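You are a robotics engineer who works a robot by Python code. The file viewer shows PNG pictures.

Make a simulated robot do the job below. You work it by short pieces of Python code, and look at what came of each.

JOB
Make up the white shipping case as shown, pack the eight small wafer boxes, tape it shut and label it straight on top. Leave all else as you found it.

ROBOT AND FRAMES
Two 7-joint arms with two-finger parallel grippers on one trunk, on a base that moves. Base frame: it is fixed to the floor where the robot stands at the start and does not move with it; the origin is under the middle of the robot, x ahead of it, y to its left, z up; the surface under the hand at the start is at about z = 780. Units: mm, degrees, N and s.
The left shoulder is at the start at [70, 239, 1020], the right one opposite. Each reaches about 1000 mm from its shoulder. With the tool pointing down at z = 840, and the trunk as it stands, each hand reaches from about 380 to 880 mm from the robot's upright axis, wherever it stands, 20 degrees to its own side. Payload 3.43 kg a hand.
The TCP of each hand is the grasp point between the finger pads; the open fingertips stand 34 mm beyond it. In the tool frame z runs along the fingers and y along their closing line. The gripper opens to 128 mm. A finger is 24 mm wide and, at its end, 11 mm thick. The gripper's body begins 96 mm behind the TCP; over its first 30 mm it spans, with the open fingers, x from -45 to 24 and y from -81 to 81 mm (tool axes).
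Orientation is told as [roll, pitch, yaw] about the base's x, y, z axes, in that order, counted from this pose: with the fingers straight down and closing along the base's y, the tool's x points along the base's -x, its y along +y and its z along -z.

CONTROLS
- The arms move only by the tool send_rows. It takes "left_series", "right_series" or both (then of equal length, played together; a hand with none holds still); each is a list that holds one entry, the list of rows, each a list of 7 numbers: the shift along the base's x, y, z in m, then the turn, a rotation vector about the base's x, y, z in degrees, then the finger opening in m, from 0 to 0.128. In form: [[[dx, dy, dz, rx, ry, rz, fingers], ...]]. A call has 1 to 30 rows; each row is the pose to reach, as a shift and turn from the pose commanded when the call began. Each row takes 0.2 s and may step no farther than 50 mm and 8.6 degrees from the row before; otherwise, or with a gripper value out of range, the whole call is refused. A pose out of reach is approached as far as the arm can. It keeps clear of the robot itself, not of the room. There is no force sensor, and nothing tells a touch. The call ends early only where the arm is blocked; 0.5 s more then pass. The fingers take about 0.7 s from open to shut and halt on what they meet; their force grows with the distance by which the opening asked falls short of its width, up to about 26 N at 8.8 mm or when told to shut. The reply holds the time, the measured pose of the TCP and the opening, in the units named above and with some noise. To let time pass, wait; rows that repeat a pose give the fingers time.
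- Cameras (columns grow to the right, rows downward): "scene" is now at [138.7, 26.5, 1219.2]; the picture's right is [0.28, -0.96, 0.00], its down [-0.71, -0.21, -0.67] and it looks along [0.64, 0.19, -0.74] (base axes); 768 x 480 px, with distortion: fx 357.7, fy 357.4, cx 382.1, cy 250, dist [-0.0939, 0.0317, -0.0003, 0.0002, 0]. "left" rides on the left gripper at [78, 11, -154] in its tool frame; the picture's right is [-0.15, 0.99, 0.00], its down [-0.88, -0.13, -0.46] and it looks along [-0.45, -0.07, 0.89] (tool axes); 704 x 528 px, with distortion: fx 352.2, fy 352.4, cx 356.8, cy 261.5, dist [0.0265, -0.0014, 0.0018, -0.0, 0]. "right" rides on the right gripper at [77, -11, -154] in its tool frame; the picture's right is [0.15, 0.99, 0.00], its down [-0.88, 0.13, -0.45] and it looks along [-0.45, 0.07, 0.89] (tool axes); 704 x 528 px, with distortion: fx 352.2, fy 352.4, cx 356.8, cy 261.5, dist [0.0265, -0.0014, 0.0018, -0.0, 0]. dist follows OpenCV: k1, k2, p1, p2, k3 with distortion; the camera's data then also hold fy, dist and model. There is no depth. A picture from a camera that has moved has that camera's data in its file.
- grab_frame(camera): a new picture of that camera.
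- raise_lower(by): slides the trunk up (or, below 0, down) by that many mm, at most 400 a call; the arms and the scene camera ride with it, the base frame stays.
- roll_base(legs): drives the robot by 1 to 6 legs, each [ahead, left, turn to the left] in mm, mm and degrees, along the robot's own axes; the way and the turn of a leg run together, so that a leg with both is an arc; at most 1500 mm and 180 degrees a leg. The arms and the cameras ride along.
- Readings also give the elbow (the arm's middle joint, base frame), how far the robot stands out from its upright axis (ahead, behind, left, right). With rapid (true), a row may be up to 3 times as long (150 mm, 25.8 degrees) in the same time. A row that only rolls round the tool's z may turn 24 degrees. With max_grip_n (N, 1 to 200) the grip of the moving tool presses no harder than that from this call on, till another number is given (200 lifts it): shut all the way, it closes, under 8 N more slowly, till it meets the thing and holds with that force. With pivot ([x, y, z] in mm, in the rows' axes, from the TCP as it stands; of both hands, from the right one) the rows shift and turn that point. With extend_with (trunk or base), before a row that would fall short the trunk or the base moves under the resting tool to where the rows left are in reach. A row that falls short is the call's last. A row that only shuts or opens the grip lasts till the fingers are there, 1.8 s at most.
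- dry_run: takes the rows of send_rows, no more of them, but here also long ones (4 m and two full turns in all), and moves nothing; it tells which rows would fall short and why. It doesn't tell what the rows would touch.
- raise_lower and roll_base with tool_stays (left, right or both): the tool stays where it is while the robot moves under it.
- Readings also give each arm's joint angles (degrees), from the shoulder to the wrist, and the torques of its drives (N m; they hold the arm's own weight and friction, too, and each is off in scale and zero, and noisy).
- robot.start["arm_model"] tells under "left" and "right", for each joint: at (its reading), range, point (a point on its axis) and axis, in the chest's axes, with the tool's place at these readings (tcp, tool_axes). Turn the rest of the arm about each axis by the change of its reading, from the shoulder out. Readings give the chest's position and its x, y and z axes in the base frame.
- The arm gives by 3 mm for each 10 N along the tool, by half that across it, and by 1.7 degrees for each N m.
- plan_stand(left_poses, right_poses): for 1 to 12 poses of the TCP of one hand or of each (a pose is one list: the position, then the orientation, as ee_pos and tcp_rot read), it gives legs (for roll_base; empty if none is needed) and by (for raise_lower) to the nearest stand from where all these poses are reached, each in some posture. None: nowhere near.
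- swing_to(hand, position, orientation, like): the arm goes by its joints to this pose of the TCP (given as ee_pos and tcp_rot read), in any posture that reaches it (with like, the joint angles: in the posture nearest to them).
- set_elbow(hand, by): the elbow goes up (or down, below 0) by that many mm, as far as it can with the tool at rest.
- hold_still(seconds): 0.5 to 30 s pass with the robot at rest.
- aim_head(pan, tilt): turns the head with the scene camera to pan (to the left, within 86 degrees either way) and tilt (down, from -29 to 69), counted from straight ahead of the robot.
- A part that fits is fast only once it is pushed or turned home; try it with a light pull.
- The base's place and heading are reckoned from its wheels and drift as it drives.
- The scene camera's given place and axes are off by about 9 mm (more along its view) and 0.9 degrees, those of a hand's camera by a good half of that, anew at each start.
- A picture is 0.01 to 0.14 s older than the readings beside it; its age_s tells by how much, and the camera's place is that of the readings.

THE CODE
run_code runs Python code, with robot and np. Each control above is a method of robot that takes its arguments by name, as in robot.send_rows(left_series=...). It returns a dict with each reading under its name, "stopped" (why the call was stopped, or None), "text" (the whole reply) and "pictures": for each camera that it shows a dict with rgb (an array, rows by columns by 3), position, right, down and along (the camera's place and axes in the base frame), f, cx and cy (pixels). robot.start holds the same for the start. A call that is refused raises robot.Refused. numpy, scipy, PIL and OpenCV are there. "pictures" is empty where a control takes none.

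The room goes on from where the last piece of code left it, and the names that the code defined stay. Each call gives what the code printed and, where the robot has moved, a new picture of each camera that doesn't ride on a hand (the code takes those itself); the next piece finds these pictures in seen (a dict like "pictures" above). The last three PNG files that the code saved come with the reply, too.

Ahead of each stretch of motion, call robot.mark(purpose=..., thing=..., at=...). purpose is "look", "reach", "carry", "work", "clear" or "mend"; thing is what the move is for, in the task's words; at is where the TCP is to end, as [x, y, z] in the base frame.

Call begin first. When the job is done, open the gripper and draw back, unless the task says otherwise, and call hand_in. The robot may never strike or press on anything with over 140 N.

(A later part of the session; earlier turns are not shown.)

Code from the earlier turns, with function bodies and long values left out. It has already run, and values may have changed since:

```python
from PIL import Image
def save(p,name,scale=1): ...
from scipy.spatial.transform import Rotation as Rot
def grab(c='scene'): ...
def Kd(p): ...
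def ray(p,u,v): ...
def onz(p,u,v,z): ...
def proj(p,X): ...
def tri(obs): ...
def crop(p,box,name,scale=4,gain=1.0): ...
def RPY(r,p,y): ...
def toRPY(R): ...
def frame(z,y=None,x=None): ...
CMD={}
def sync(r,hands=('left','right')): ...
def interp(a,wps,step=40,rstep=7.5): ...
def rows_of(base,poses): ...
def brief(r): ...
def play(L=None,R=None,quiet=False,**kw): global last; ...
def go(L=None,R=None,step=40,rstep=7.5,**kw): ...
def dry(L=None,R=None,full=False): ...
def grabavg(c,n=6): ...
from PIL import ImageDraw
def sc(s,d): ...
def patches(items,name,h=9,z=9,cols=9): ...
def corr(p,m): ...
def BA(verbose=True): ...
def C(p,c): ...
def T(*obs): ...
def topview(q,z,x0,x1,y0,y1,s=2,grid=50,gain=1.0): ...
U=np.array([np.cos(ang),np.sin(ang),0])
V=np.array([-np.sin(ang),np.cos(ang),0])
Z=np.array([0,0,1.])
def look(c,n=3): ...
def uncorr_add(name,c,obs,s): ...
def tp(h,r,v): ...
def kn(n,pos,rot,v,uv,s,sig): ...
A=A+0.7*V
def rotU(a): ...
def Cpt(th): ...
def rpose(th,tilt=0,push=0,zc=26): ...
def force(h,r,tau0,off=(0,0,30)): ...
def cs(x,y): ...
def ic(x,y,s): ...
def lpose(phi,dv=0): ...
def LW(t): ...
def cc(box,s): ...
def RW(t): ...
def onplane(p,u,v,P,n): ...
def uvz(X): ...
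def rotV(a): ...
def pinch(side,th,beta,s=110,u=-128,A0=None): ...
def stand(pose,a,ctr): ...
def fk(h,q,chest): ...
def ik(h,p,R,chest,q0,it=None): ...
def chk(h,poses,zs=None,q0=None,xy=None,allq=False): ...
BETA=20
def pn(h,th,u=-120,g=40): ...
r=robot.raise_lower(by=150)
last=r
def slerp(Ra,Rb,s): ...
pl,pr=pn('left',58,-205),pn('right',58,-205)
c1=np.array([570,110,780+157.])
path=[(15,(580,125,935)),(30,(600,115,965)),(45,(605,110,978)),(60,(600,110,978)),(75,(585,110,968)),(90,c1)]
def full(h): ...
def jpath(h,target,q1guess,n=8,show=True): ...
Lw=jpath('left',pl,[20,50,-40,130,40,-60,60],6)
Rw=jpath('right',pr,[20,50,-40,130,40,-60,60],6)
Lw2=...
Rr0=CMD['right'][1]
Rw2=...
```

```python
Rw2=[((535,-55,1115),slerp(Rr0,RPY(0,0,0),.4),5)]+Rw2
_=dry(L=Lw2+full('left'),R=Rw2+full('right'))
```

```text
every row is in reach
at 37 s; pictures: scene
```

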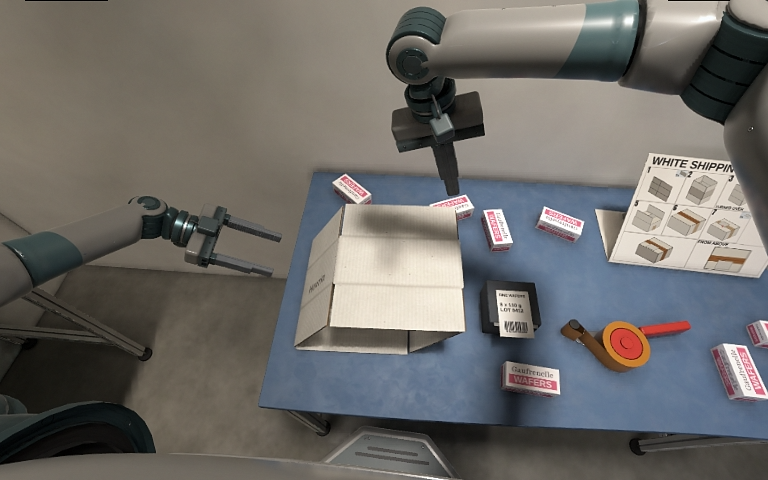

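```python
go(L=Lw2,R=Rw2,step=45,rstep=8.3)
QL=look('left');QR=look('right');S=look('scene')
def draw(p,polys,name,scale=1.5,flip=False,box=None,gain=1.0):
    a=np.clip(p['rgb']*gain,0,255).astype(np.uint8)
    im=Image.fromarray(a);box=box or (0,0,im.width,im.height)
    im=im.crop(box);im=im.resize((int(im.width*scale),int(im.height*scale)),Image.BICUBIC);d=ImageDraw.Draw(im)
    for pl_ in polys:
        pl_=np.array(pl_,float);pts=np.concatenate([np.linspace(a_,b_,8) for a_,b_ in zip(pl_[:-1],pl_[1:])])
        pts=pts[(pts-p['position'])@p['along']>20]
        if len(pts)<2: continue
        uv=(proj(p,pts)-box[:2]+.5)*scale-.5
        d.line([tuple(x) for x in uv],fill=(0,255,0),width=1)
    if flip: im=im.rotate(180)
    im.save(name)
def edge(side,th,u=-152):
    w=-V*np.cos(np.radians(th))+Z*np.sin(np.radians(th));b=A-21.5*V+2.5*Z-(0 if side=='left' else 271)*V+u*U
    return [b+3*w,b+187*w]
E=[edge('left',58),edge('right',58)]
draw(QL,E,'l.png',flip=True,gain=1.4);draw(QR,E,'r.png',flip=True,gain=1.4);draw(S,E,'s.png',4,box=(230,180,530,440))
```

```text
t=44.0 stopped=None
 left: [319.4, 190.1, 895.5] [61.0, -52.9, -50.6] g=40.0 q=[1.8, 34.3, -87.4, 113.9, -67.5, -99.0, 70.3] el=[84.5, 451.1, 1056.5]
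   tau=[1.65, 5.17, 1.55, 7.18, -1.0, -0.23, 0.21]  err=[-2.3  0.3  2. ]
 right: [342.9, -78.9, 895.3] [61.8, -53.1, -51.1] g=40.0 q=[27.9, 31.0, -118.9, 113.4, -61.0, -91.4, 140.4] el=[233.9, -435.9, 1084.6]
   tau=[7.08, 5.07, 4.88, 9.03, -1.02, -0.81, 0.71]  err=[-1.   1.4  1.8]
 left joints allow a turn about the tool's z of: [250.0, -110.0] | right joints allow a turn about the tool's z of: [40.0, -330.0] chest [1.1, -1.2, 1428.5]
at 44 s; pictures: scene, l.png, r.png, s.png
```

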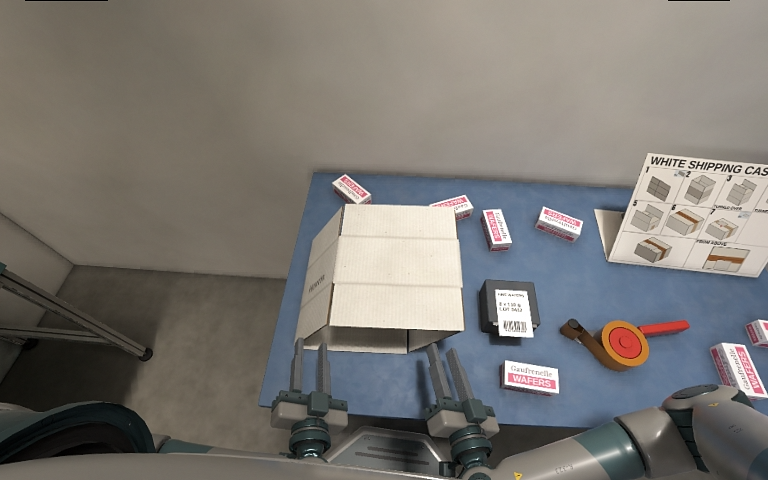

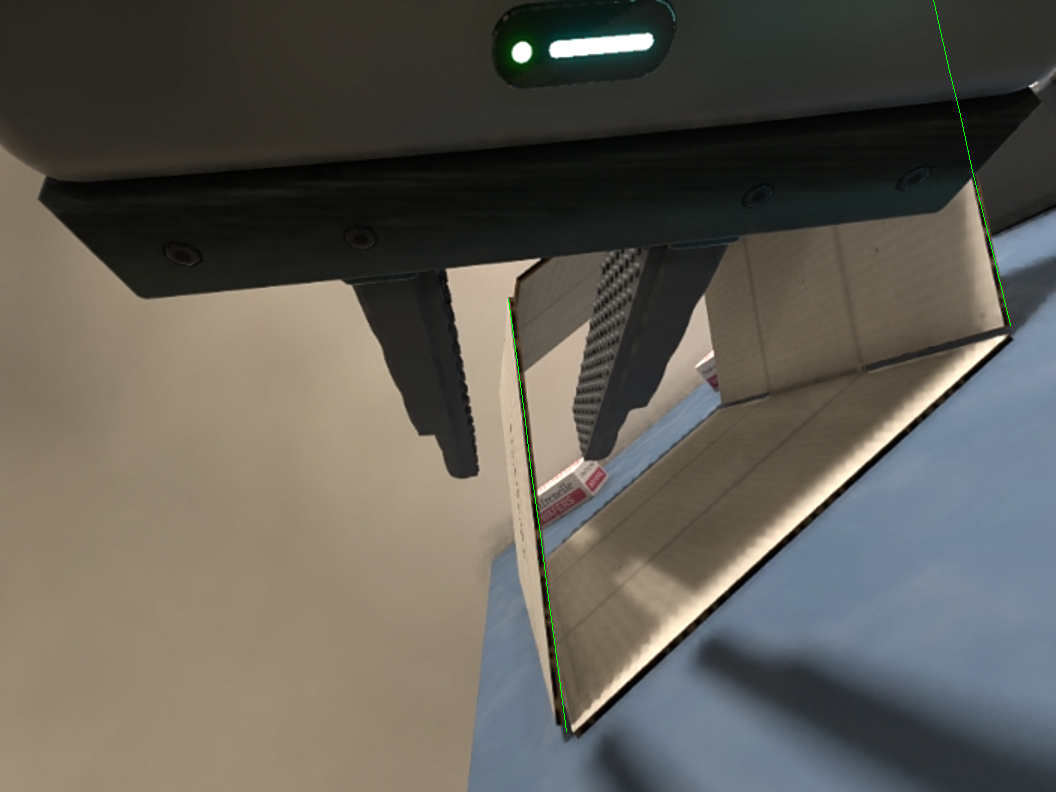

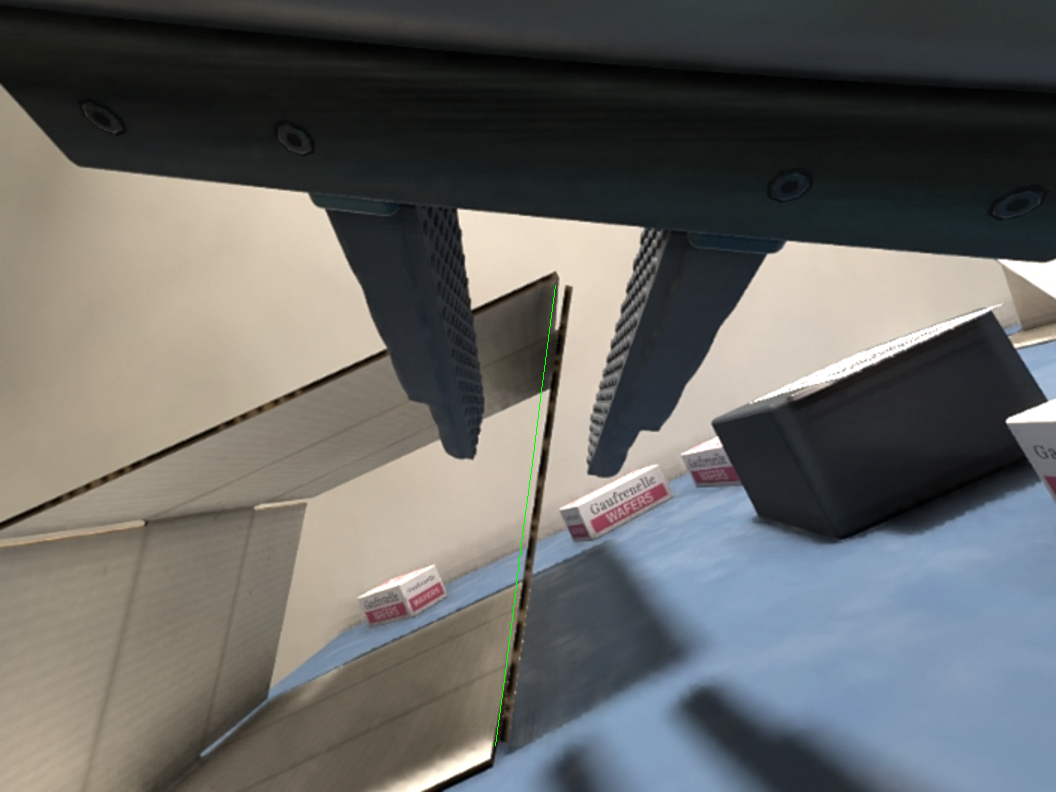

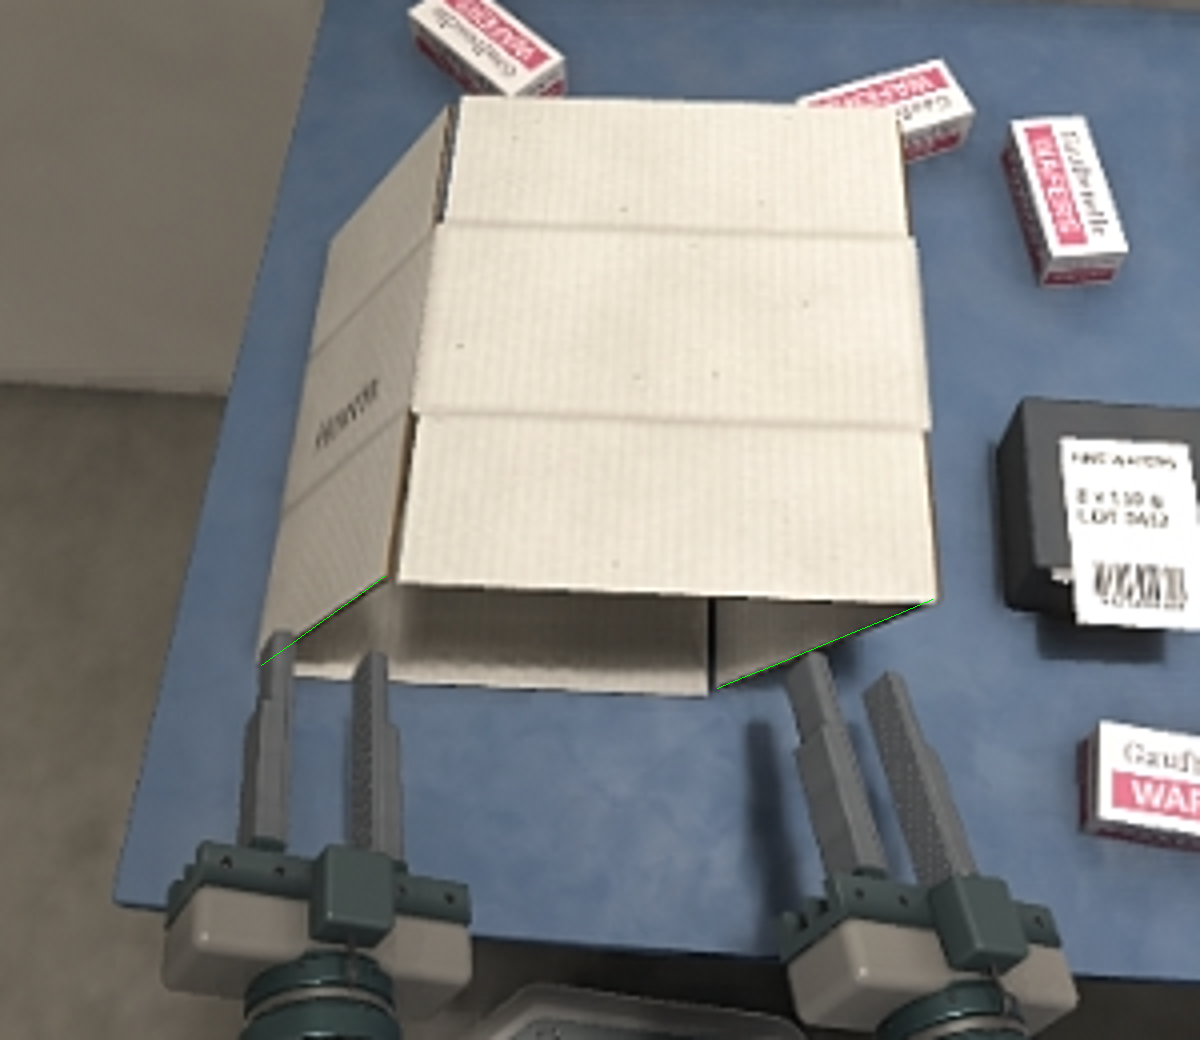

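```python
def pinch(side,th,beta,s=110,u=-128,A0=None):
    A0=A-21*V+2.5*Z if A0 is None else A0
    w=-V*np.cos(np.radians(th))+Z*np.sin(np.radians(th));b=np.radians(beta)
    R=frame(np.cos(b)*U-np.sin(b)*w,x=-w*np.cos(b)-U*np.sin(b))
    return A0-(0 if side=='left' else 273)*V+s*w+u*U,R
go(L=[pn('left',58,g=26)+(4,),(None,None,0,1)],R=[pn('right',58,g=26)+(4,),(None,None,0,1)])
robot.mark(purpose='work',thing='white shipping case: square it',at=list(pn('left',90)[0]+12*Z))
def sq(h): return [(pn(h,t)[0]+dz*Z,pn(h,t)[1],0) for t,dz in ((64,2),(70,4),(77,6),(84,9),(90,12))]
go(L=sq('left'),R=sq('right'))
QL=look('left');QR=look('right');S=look('scene')
E=[np.array(edge('left',90))+12*Z,np.array(edge('right',90))+12*Z]
draw(QL,E,'l.png',1.2,flip=True,gain=1.4);draw(QR,E,'r.png',1.2,flip=True,gain=1.4);draw(S,E,'s.png',4,box=(230,180,530,440))
```

```text
t=45.7 stopped=None
 left: [403.6, 214.5, 868.7] [61.3, -53.0, -50.5] g=2.7 q=[7.9, 35.2, -82.8, 107.0, -59.7, -90.8, 74.3] el=[124.4, 460.3, 1066.2]
   tau=[5.51, 5.21, 2.78, 6.85, -0.9, -0.12, 0.18]  err=[-1.4  0.9  1.4]
 right: [426.5, -59.5, 868.2] [61.6, -53.1, -51.3] g=3.1 q=[32.6, 27.8, -114.4, 104.4, -54.2, -83.3, 144.6] el=[271.4, -413.1, 1091.9]
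   tau=[10.67, 2.75, 6.21, 8.44, -1.01, -0.59, 0.77]  err=[-0.9 -1.   0.9]
 left joints allow a turn about the tool's z of: [260.0, -110.0] | right joints allow a turn about the tool's z of: [30.0, -330.0] chest [1.6, -1.1, 1428.9]
t=47.3 stopped=None
 left: [399.7, 266.0, 895.5] [0.3, -69.8, 4.6] g=2.7 q=[5.5, 49.0, -79.6, 116.5, -59.0, -76.7, 107.3] el=[106.2, 542.2, 1128.5]
   tau=[4.23, 9.57, 3.27, 7.32, -1.57, -0.01, 0.15]  err=[-1.  -0.4  1. ]
 right: [421.0, -6.1, 896.0] [-0.3, -70.1, 4.8] g=3.1 q=[34.5, 16.4, -114.5, 105.9, -41.7, -100.1, 107.0] el=[295.8, -331.8, 1077.4]
   tau=[10.91, -3.36, 6.59, 9.06, -1.2, -0.41, 0.52]  err=[-2.  -0.5  1.5]
 left joints allow a turn about the tool's z of: [310.0, -70.0] | right joints allow a turn about the tool's z of: [110.0, -310.0] chest [2.1, 0.9, 1429.3]
at 47 s; pictures: scene, l.png, r.png, s.png
```

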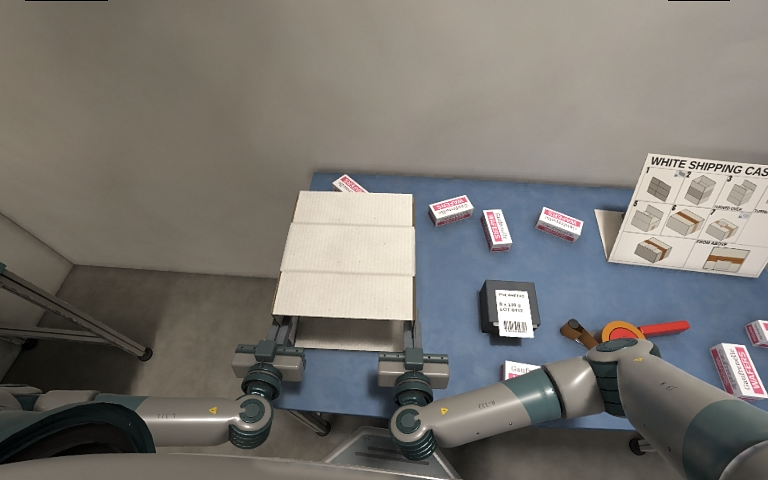

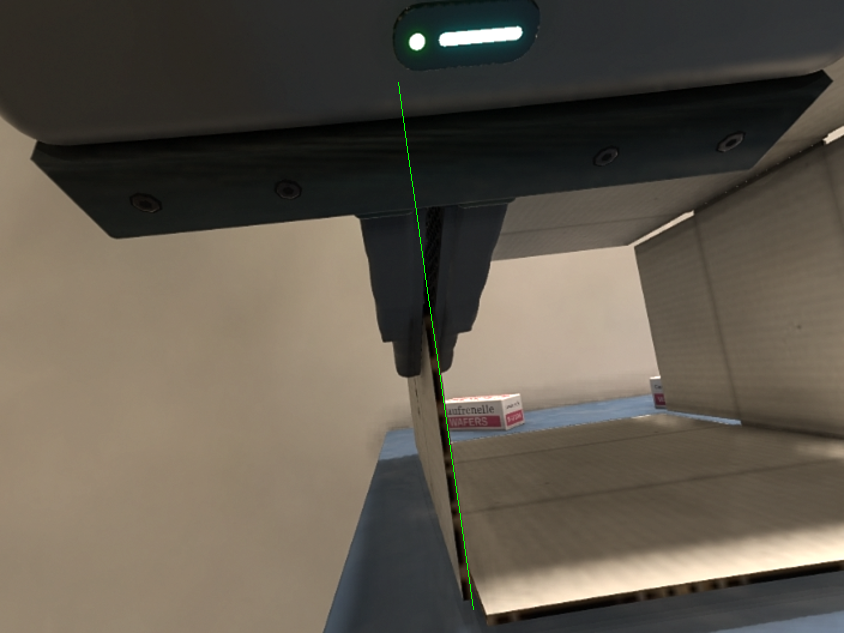

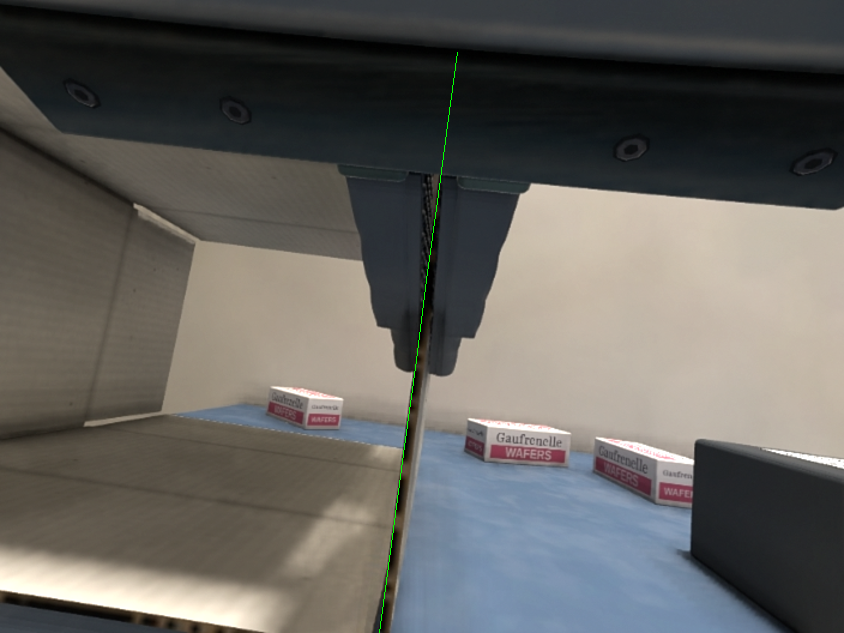

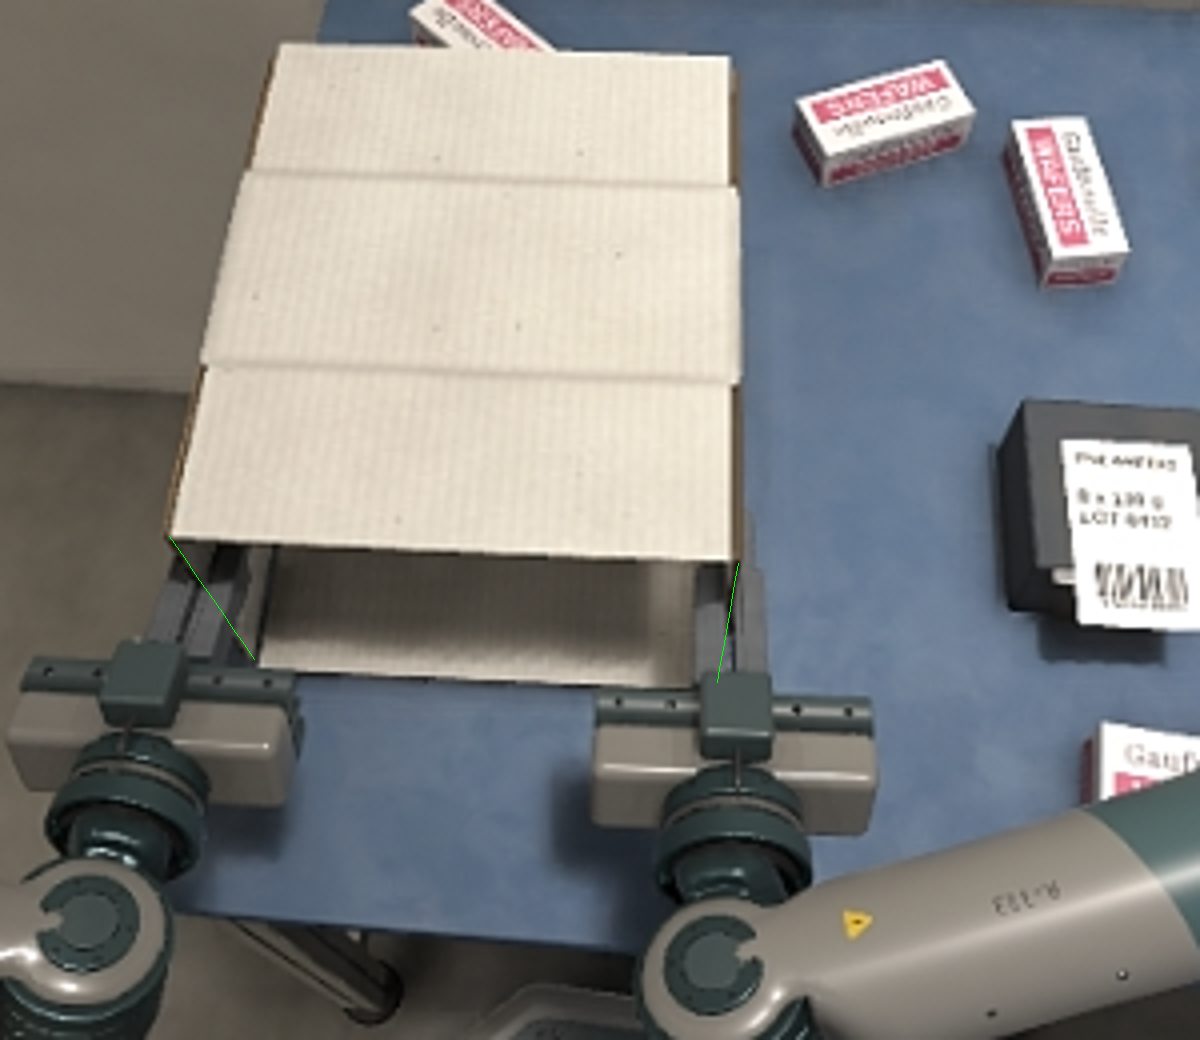

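```python
c0=A-157.5*V+97.5*Z
def rotZ(a): return Rot.from_euler('z',a,degrees=True)
def casepose(h,a,yaw,ctr):
    p,R,_=pn(h,90);Rc=rotZ(yaw)*rotV(a)
    return (np.array(ctr,float)+Rc.apply(p-c0),Rc*R,0)
path=[(15,0,(580,125,935)),(30,0,(600,115,965)),(45,-3,(605,110,978)),(60,-10,(600,105,980)),(75,-25,(595,100,975)),(86,-48,(590,100,965)),(90,-72,(590,100,956)),(90,-94.7,(590,100,948))]
Lw=[casepose('left',*x) for x in path];Rw=[casepose('right',*x) for x in path]
_=dry(L=Lw,R=Rw)
chk('left',Lw,allq=True);chk('right',Rw,allq=True)
```

```text
every row is in reach
    [455. 252. 971.] [ 11.  50. -65. 132. -25. -78.  83.] [ 138.  549. 1141.] 12
    [ 488.  243. 1029.] [ 40.  52. -77. 138.  10. -89.  85.] [ 257.  559. 1215.] 6
    [ 520.  244. 1066.] [ 61.  53. -83. 132.  42. -85.  81.] [ 318.  563. 1299.] 12
    [ 557.  246. 1086.] [ 79.  50. -95. 117.  69. -77.  64.] [ 363.  546. 1373.] 27
    [ 618.  237. 1092.] [  89.   38. -105.   93.   92.  -79.   34.] [ 425.  478. 1417.] 36
    [ 681.  202. 1085.] [  90.   21. -111.   67.   99.  -87.    2.] [ 480.  361. 1418.] 28
    [ 718.  148. 1076.] [  89.    8. -115.   54.   96.  -88.  -22.] [ 496.  269. 1408.] 27
    [ 726.   95. 1068.] [  87.    4. -112.   55.   88.  -86.  -37.] [ 497.  238. 1397.] 27
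left 1429.3 ['12', '6', '12', '27', '36', '28', '27', '27'] [  87.    4. -112.   55.   88.  -86.  -37.] [ 497.  238. 1397.]
    [477. -20. 971.] [ 27.  22. -83. 121. -24. -92.  77.] [ 260. -371. 1068.] 23
    [ 510.  -29. 1029.] [ 56.  23. -94. 126.  15. -98.  93.] [ 407. -376. 1204.] 17
    [ 528.  -29. 1066.] [  83.   20. -108.  121.   49.  -83.  107.] [ 478. -354. 1369.] 23
    [ 532.  -26. 1086.] [  88.   19. -106.  112.   72.  -77.  102.] [ 484. -348. 1409.] 32
    [ 523.  -19. 1092.] [  88.   19. -104.  103.   90.  -75.  104.] [ 483. -349. 1410.] 40
    [ 494.    3. 1085.] [  84.   21. -101.  104.   95.  -70.  124.] [ 476. -366. 1380.] 40
    [ 466.   43. 1076.] [ 77.  21. -96. 111.  83. -66. 156.] [ 468. -366. 1336.] 16
    [ 454.   95. 1068.] [  38.    5.  -52.  113.   48. -108.  166.] [ 349. -249. 1105.] 6
right 1429.3 ['23', '17', '23', '32', '40', '40', '16', '6'] [  38.    5.  -52.  113.   48. -108.  166.] [ 349. -249. 1105.]
at 47 s; pictures: scene
```

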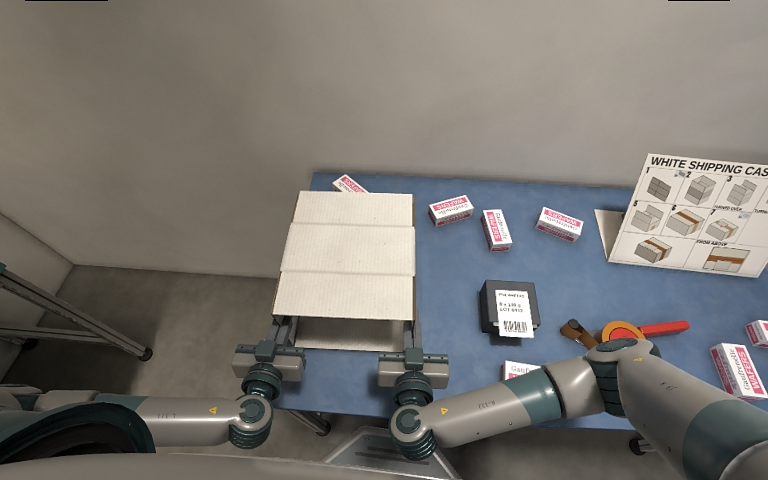

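```python
path=[(15,0,(580,125,935)),(30,0,(600,115,965)),(45,-3,(605,110,978)),(60,-10,(600,105,980)),(75,-25,(595,100,975)),(86,-48,(590,100,965)),(90,-68,(590,100,956)),(90,-84.7,(590,100,946))]
pp=[(0,0,tuple(c0+12*Z))]+path
fine=[]
for a,b in zip(pp[:-1],pp[1:]):
    for s in (1/3,2/3,1): fine.append((a[0]+(b[0]-a[0])*s,a[1]+(b[1]-a[1])*s,np.array(a[2])+(np.array(b[2])-np.array(a[2]))*s))
Lw=[casepose('left',*x) for x in fine];Rw=[casepose('right',*x) for x in fine]
robot.mark(purpose='carry',thing='white shipping case: stand it bottom up',at=list(Lw[-1][0]))
def both(Lw,Rw,step=45,rstep=8.3):
    La,Ra=[],[];cl,cr=CMD['left'],CMD['right']
    for l,r_ in zip(Lw,Rw):
        n=max(len(interp(cl,[l],step,rstep)),len(interp(cr,[r_],step,rstep)))
        a=interp(cl,[tuple(l[:3])+(n,)],step,rstep);b=interp(cr,[tuple(r_[:3])+(n,)],step,rstep)
        La+=a;Ra+=b;cl,cr=a[-1],b[-1]
    return La,Ra
La,Ra=both(Lw,Rw);print(len(La))
play(La,Ra)
QL=look('left');QR=look('right');S=look('scene')
draw(QL,[],'l.png',1.2,gain=1.4);draw(QR,[],'r.png',1.2,gain=1.4);draw(S,[],'s.png',4,box=(230,100,530,360))
```

```text
27
t=53.3 stopped=None
 left: [724.4, 118.1, 1066.7] [0.2, 20.2, -79.8] g=2.7 q=[77.5, 8.1, -88.9, 56.4, 69.2, -99.6, -31.3] el=[489.3, 266.7, 1341.9]
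   tau=[29.68, -1.04, 7.98, 1.37, -0.01, -0.17, 0.17]  err=[-0.9 -0.7  0.7]
 right: [456.7, 70.7, 1066.6] [0.0, 19.7, -80.0] g=3.1 q=[53.0, 15.7, -69.5, 113.9, 63.8, -91.4, 166.8] el=[412.8, -327.3, 1190.3]
   tau=[21.24, -1.15, 10.6, 6.86, 0.08, 0.22, 0.66]  err=[ 0.3 -0.7  0.6]
 left joints allow a turn about the tool's z of: [140.0, -210.0] | right joints allow a turn about the tool's z of: [20.0, -350.0] chest [7.5, -0.8, 1432.4]
at 53 s; pictures: scene, l.png, r.png, s.png
```

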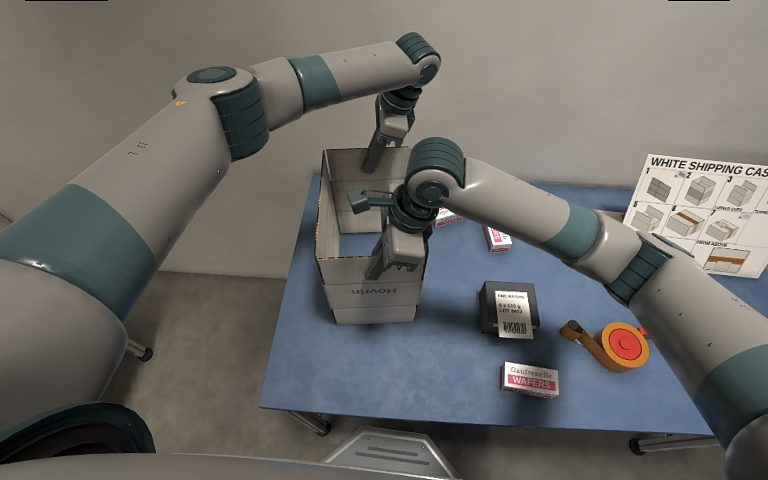

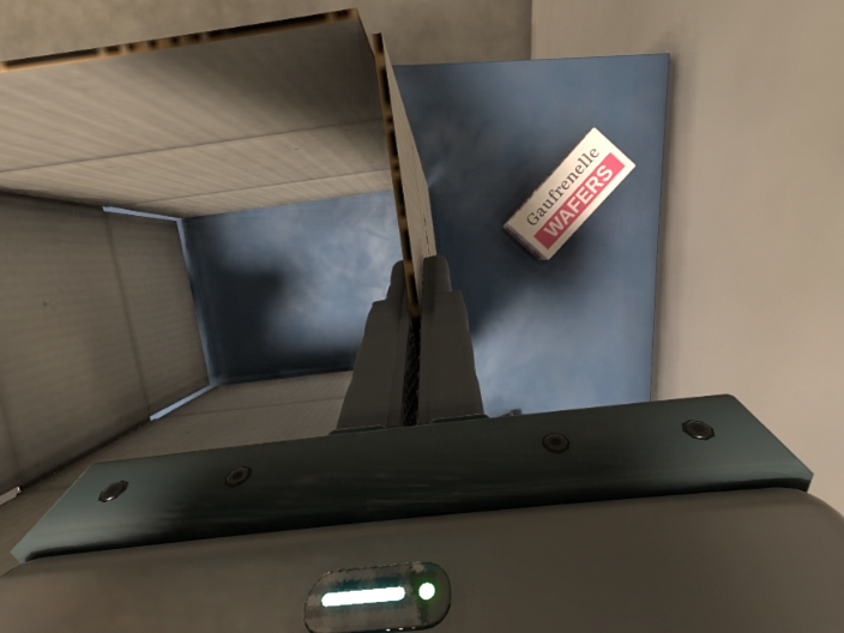

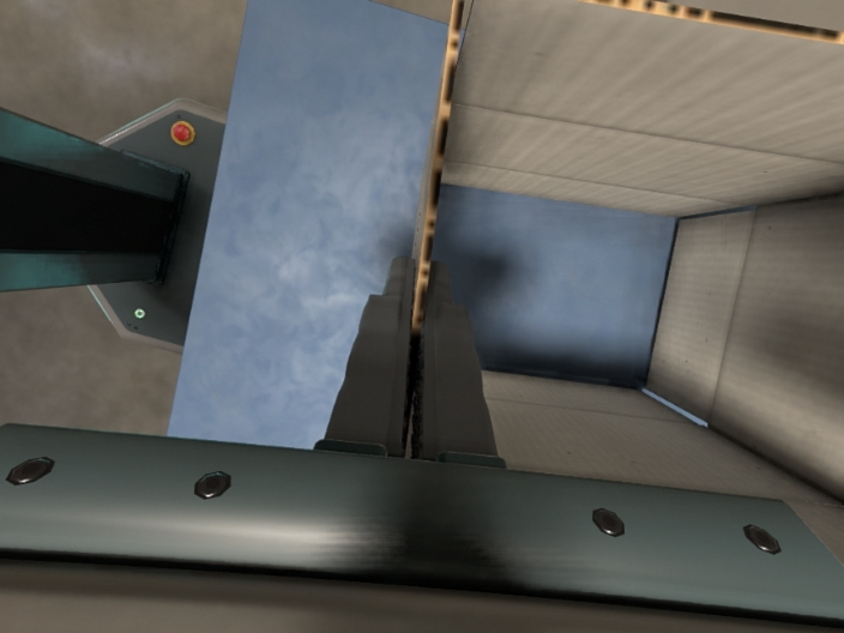

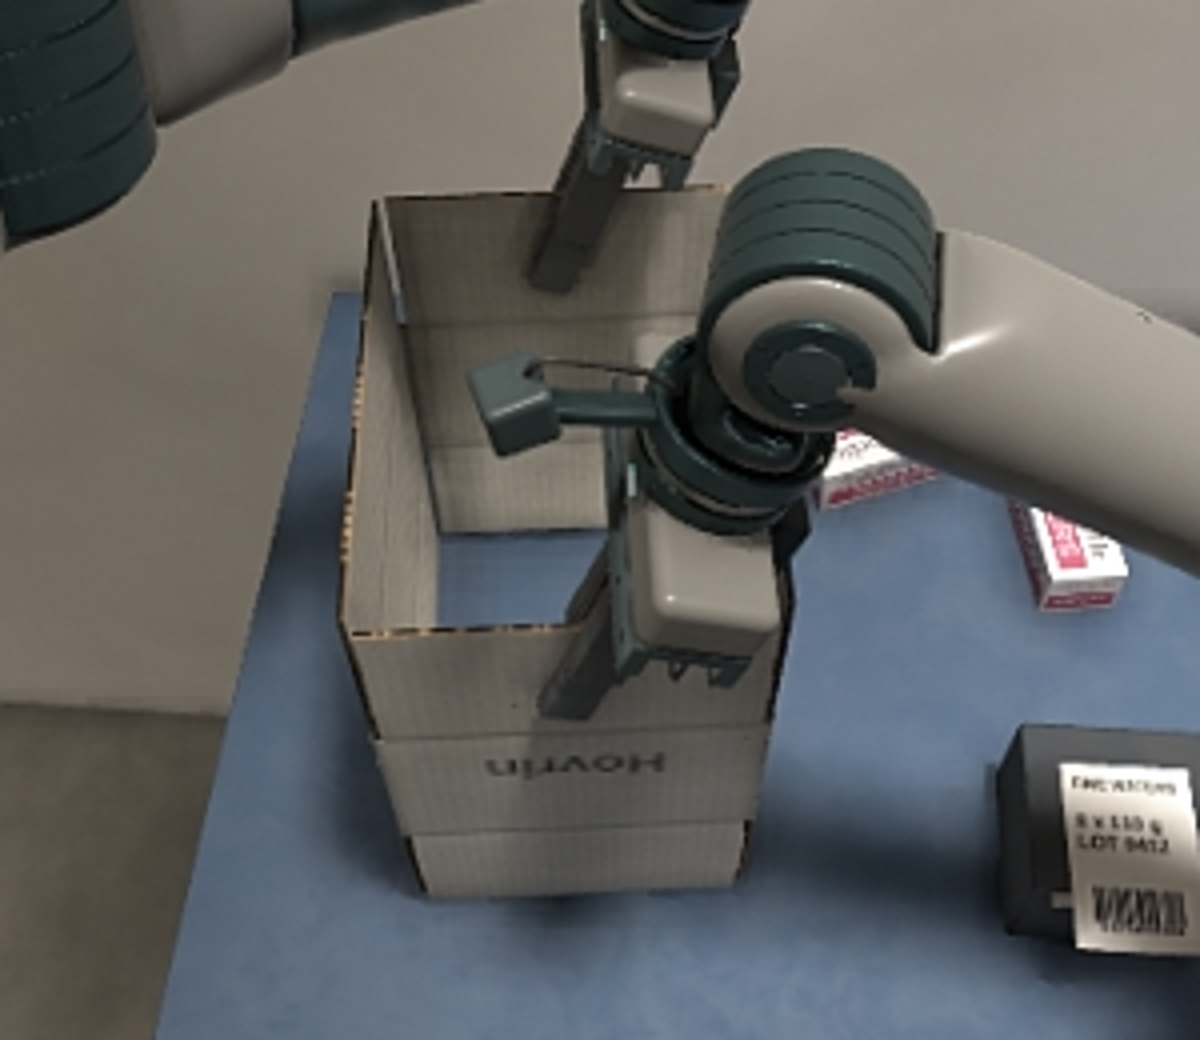

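```python
CC=np.array([590,100,0.]);ya=np.radians(10)
Ea=np.array([np.cos(ya),np.sin(ya),0]);Eb=np.array([-np.sin(ya),np.cos(ya),0])
def abz(X): X=np.array(X)-CC;return np.array([X@Ea,X@Eb,X[2]])
def W(a,b,z): return CC+a*Ea+b*Eb+z*Z
c=cc((230,100),4)
for n,pt in (('bot l',(427,897)),('bot r',(736,884)),('lowcrease l',(402,835)),('lowcrease r',(753,820)),('upcrease l',(372,739)),('upcrease r',(774,721)),('top l',(352,635))): print(n,abz(onplane(S,*c(*pt),W(-138,0,0),Ea)))
for n,pt in (('bot l',(441,533)),('bot r',(604,528)),('lowcrease',(425,446)),('upcrease l',(408,324)),('top l',(386,199)),('top r',(722,187))): print('far',n,abz(onplane(S,*c(*pt),W(135,0,0),Ea)))
print(abz(tri([(S,*c(386,199)),(QL,*ic(378,33,1.2))])[0]),abz(tri([(S,*c(376,200)),(QL,*ic(357,10,1.2))])[0]))
print(abz(tri([(S,*c(441,533)),(QR,*ic(677,218,1.2))])[0]))
```

```text
bot l [-138.     98.31  794.39]
bot r [-138.    -89.44  793.56]
lowcrease l [-138.    100.79  887.91]
lowcrease r [-138.    -92.84  887.63]
upcrease l [-138.     99.79 1002.52]
upcrease r [-138.    -94.49 1003.34]
top l [-138.     93.79 1098.04]
far bot l [135.    95.49 792.34]
far bot r [135.   -20.15 790.1 ]
far lowcrease [135.    95.25 889.78]
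far upcrease l [ 135.     91.91 1002.96]
far top l [ 135.     91.65 1098.22]
far top r [ 135.    -87.91 1097.27]
[ 137.21   90.8  1095.4 ] [ 131.99   95.67 1099.77]
[132.16  94.34 795.4 ]
at 53 s; pictures: none, as the robot has not moved
```

```python
go(L=[(CMD['left'][0]-10.5*Z,None,None,3)],R=[(CMD['right'][0]-10.5*Z,None,None,3)])
robot.mark(purpose='reach',thing='near short bottom flap',at=list(W(-160,0,1070)))
go(R=[(None,None,24,1)])
QL=look('left');QR=look('right');S=look('scene')
draw(QL,[],'l.png',1.2,gain=1.4);draw(QR,[],'r.png',1.2,gain=1.4);draw(S,[],'s.png',4,box=(230,100,530,360))
```

```text
t=54.3 stopped=None
 left: [726.6, 119.2, 1059.0] [0.6, 19.9, -79.8] g=2.7 q=[76.9, 8.0, -88.9, 55.9, 68.7, -98.7, -31.4] el=[489.0, 266.5, 1336.8]
   tau=[26.02, -1.34, 6.48, 1.24, 0.51, -0.3, 0.22]  err=[1.3 0.4 3.5]
 right: [456.1, 71.0, 1060.6] [0.4, 19.4, -79.8] g=3.1 q=[52.6, 15.8, -70.0, 113.5, 62.8, -91.0, 166.2] el=[411.7, -324.9, 1188.3]
   tau=[17.58, 0.81, 8.07, 4.82, -0.02, 0.07, 0.59]  err=[-0.3 -0.4  5.1]
 left joints allow a turn about the tool's z of: [140.0, -220.0] | right joints allow a turn about the tool's z of: [20.0, -350.0] chest [5.5, 0.1, 1433.7]
t=54.9 stopped=None
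 left: [726.8, 119.2, 1059.0] [0.4, 19.9, -79.8] g=2.7 q=[76.9, 7.9, -88.9, 55.7, 68.7, -98.8, -31.6] el=[486.8, 264.6, 1336.1]
   tau=[25.55, -1.07, 6.63, 1.21, 0.38, 0.26, 0.2]  err=[1.5 0.4 3.5]
 right: [455.7, 71.0, 1055.9] [0.5, 19.8, -79.9] g=24.1 q=[52.1, 15.9, -70.0, 113.3, 62.5, -90.4, 165.8] el=[407.9, -326.7, 1182.4]
   tau=[19.88, -0.67, 10.39, 6.02, 0.21, -0.01, 0.64]  err=[-0.7 -0.4  0.4]
 right joints allow a turn about the tool's z of: [20.0, -350.0] chest [5.6, 0.1, 1433.3]
at 55 s; pictures: scene, l.png, r.png, s.png
```

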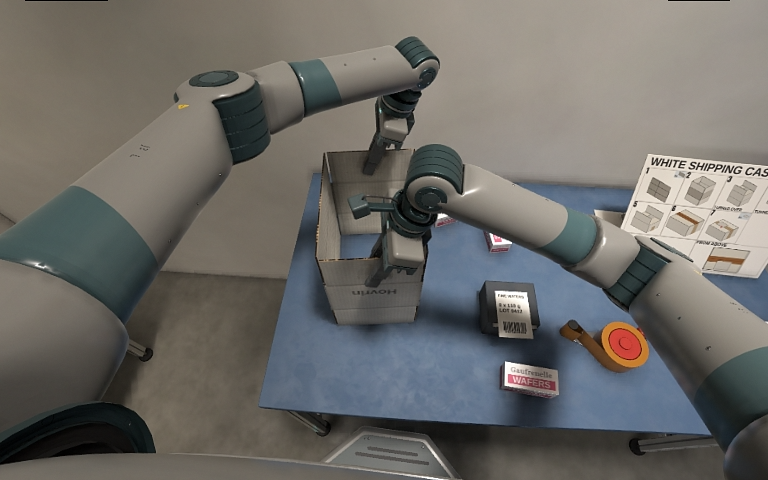

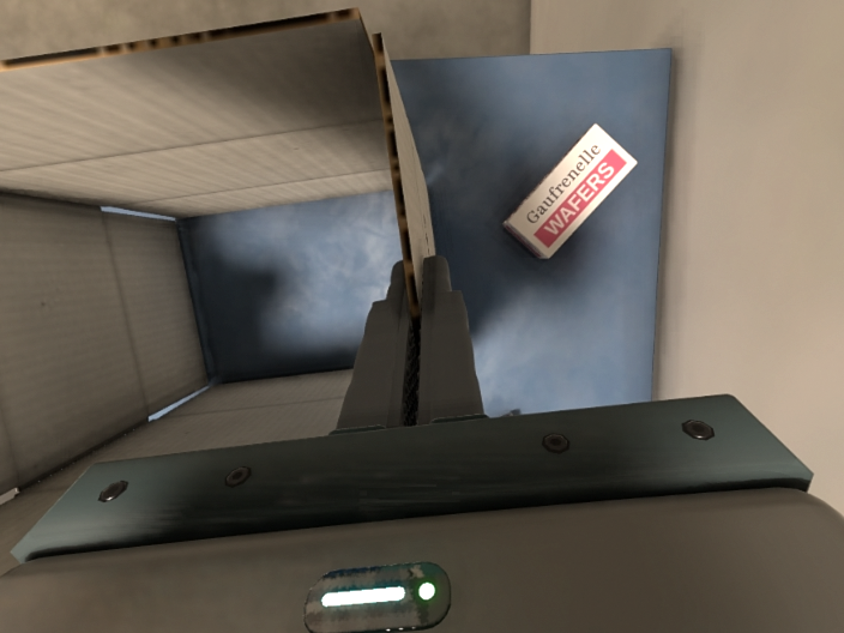

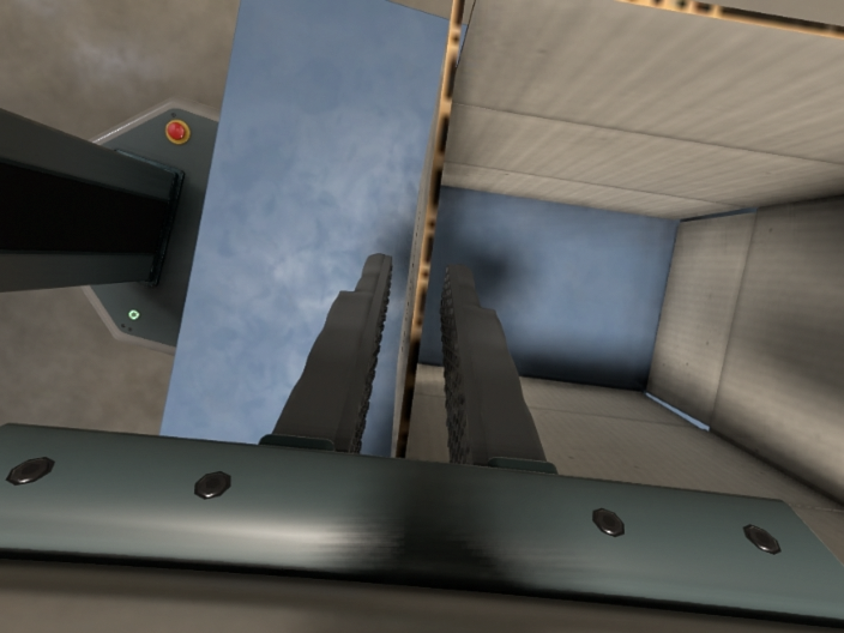

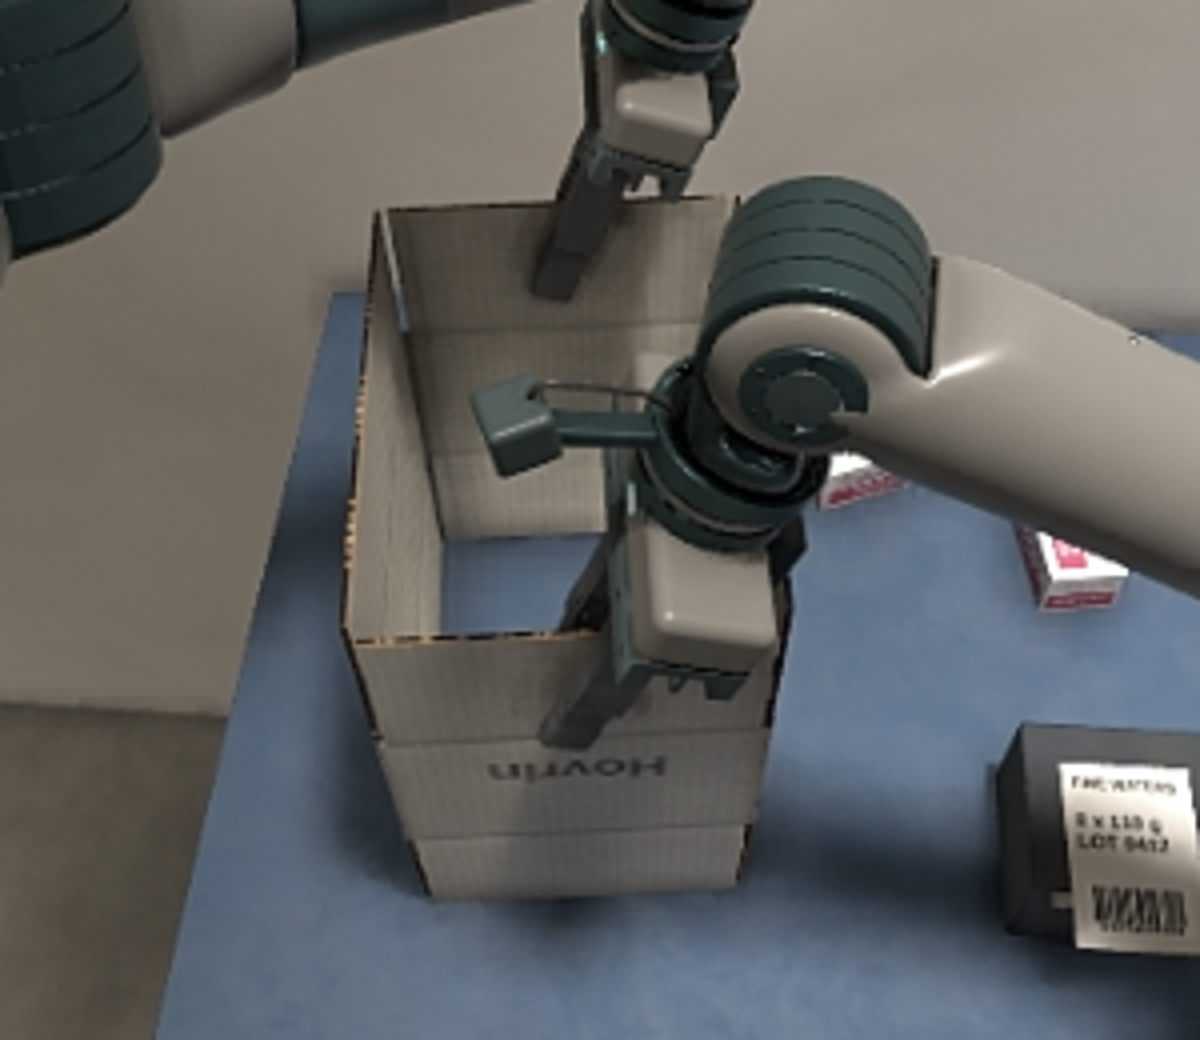

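```python
ZH=997.
def flap_tip(side,phi,zh,r=70,half=136.5,ax='a',off=0,hw=12):
    """centre of a vertical fingertip (half width hw) that holds a flap at angle phi from upright; side=-1 near/right, +1 far/left"""
    f=np.radians(phi);s=np.clip((phi-90)/8,-1,1)
    rr=r-s*hw*np.sin(f)**2*(1 if phi<90 else max(0,1-(phi-90)/50))
    d=rr*np.sin(f)-1.6*np.cos(f)+s*hw;z=zh+rr*np.cos(f)+1.6*np.sin(f)
    x=side*(half-d)
    return W(x,off,z) if ax=='a' else W(off,x,z)
RN=RPY(0,0,10)
def nearp(phi,zh=ZH): return (flap_tip(-1,phi,zh)+34*Z,RN,0)
p,R,g=CMD['right'];up=-R.apply([0,0,1])
Rw=[(p+up*45,None,24),(W(-140,-20,1140),slerp(R,RN,.12),20),(W(-165,-10,1142),slerp(R,RN,.55),5),(W(-166,0,1112),RN,0)]
go(R=Rw,rstep=8.3,quiet=True)
robot.mark(purpose='work',thing='near short bottom flap: fold it in',at=list(nearp(112)[0]))
go(R=[nearp(f) for f in (0,14,28,42,56,70,84,98,112)])
QL=look('left');S=look('scene')
draw(QL,[],'l.png',1.2,gain=1.4);draw(S,[],'s.png',4,box=(230,100,530,360))
```

```text
t=60.5 stopped=None
 left: [726.8, 119.2, 1059.0] [0.5, 19.9, -79.8] g=2.7 q=[77.0, 8.0, -88.9, 55.9, 68.7, -98.9, -31.5] el=[488.3, 266.1, 1338.4]
   tau=[26.07, -0.86, 6.56, 1.31, 0.37, -0.02, 0.23]  err=[1.5 0.4 3.5]
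 right: [526.8, 90.1, 1009.7] [0.3, -0.1, 9.9] g=0.1 q=[67.4, 5.0, -89.2, 90.7, 67.3, -88.9, 75.9] el=[465.4, -243.4, 1264.6]
   tau=[21.93, -1.21, 9.6, 3.88, -0.24, -0.29, 0.78]  err=[0.2 1.3 1.3]
 right joints allow a turn about the tool's z of: [110.0, -250.0] chest [7.2, 0.5, 1431.9]
at 61 s; pictures: scene, l.png, s.png
```

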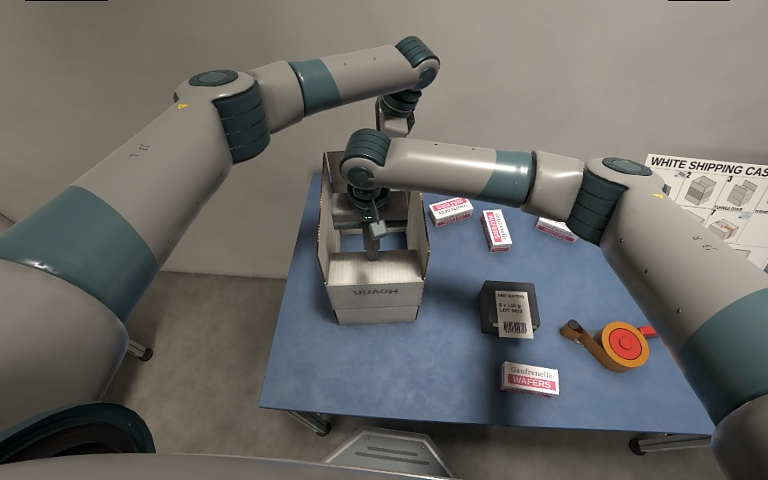

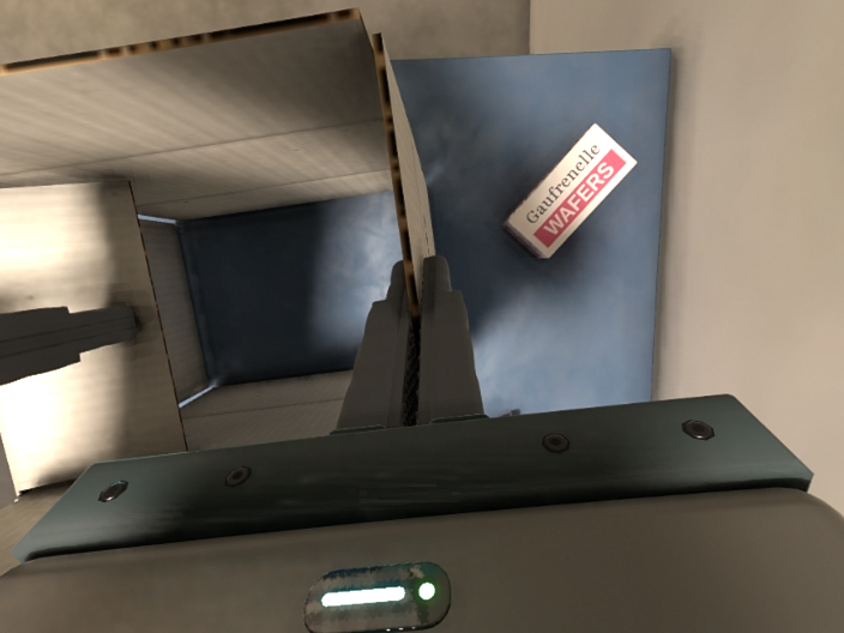

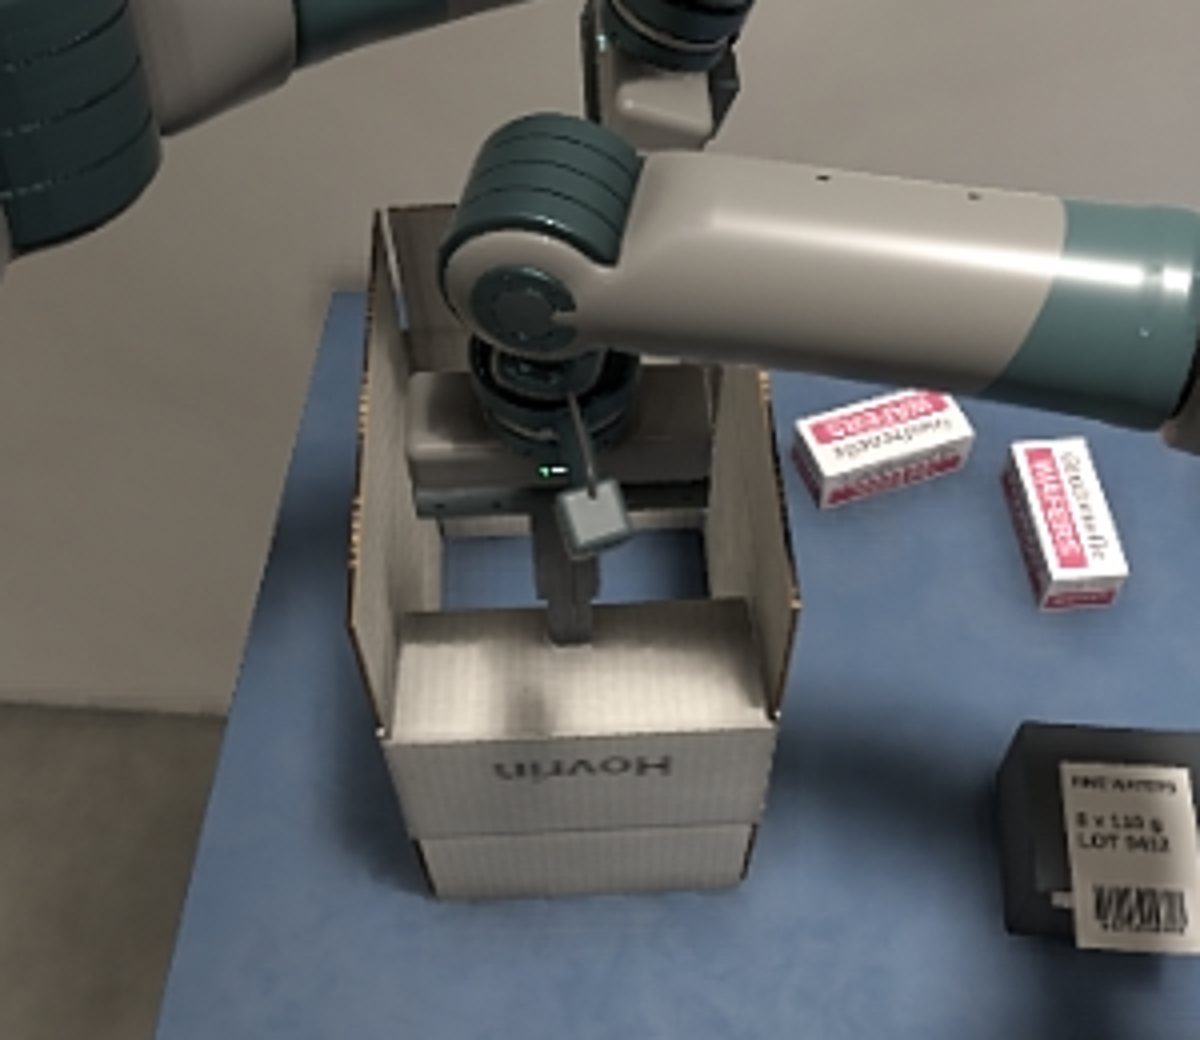

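```python
robot.mark(purpose='clear',thing='near short bottom flap',at=list(nearp(45)[0]))
go(R=[nearp(f) for f in (95,78,61,45)])
QL=look('left');S=look('scene')
draw(QL,[],'l.png',1.2,gain=1.4);draw(S,[],'s.png',4,box=(230,100,530,360))
```

```text
t=61.8 stopped=None
 left: [726.9, 119.2, 1059.0] [0.4, 19.9, -79.8] g=2.7 q=[77.1, 8.0, -88.8, 56.0, 68.8, -99.0, -31.5] el=[489.3, 267.1, 1333.0]
   tau=[25.96, -0.76, 6.47, 1.47, 0.31, -0.04, 0.3]  err=[1.6 0.4 3.5]
 right: [495.8, 81.5, 1086.5] [0.3, -0.3, 9.9] g=0.1 q=[72.2, 6.8, -85.8, 102.0, 72.6, -95.3, 83.8] el=[479.8, -259.5, 1303.6]
   tau=[23.59, -2.33, 11.12, 3.77, 0.14, -0.52, 0.66]  err=[ 0.2 -1.8  0.6]
 right joints allow a turn about the tool's z of: [100.0, -250.0] chest [6.5, -0.0, 1431.4]
at 62 s; pictures: scene, l.png, s.png
```

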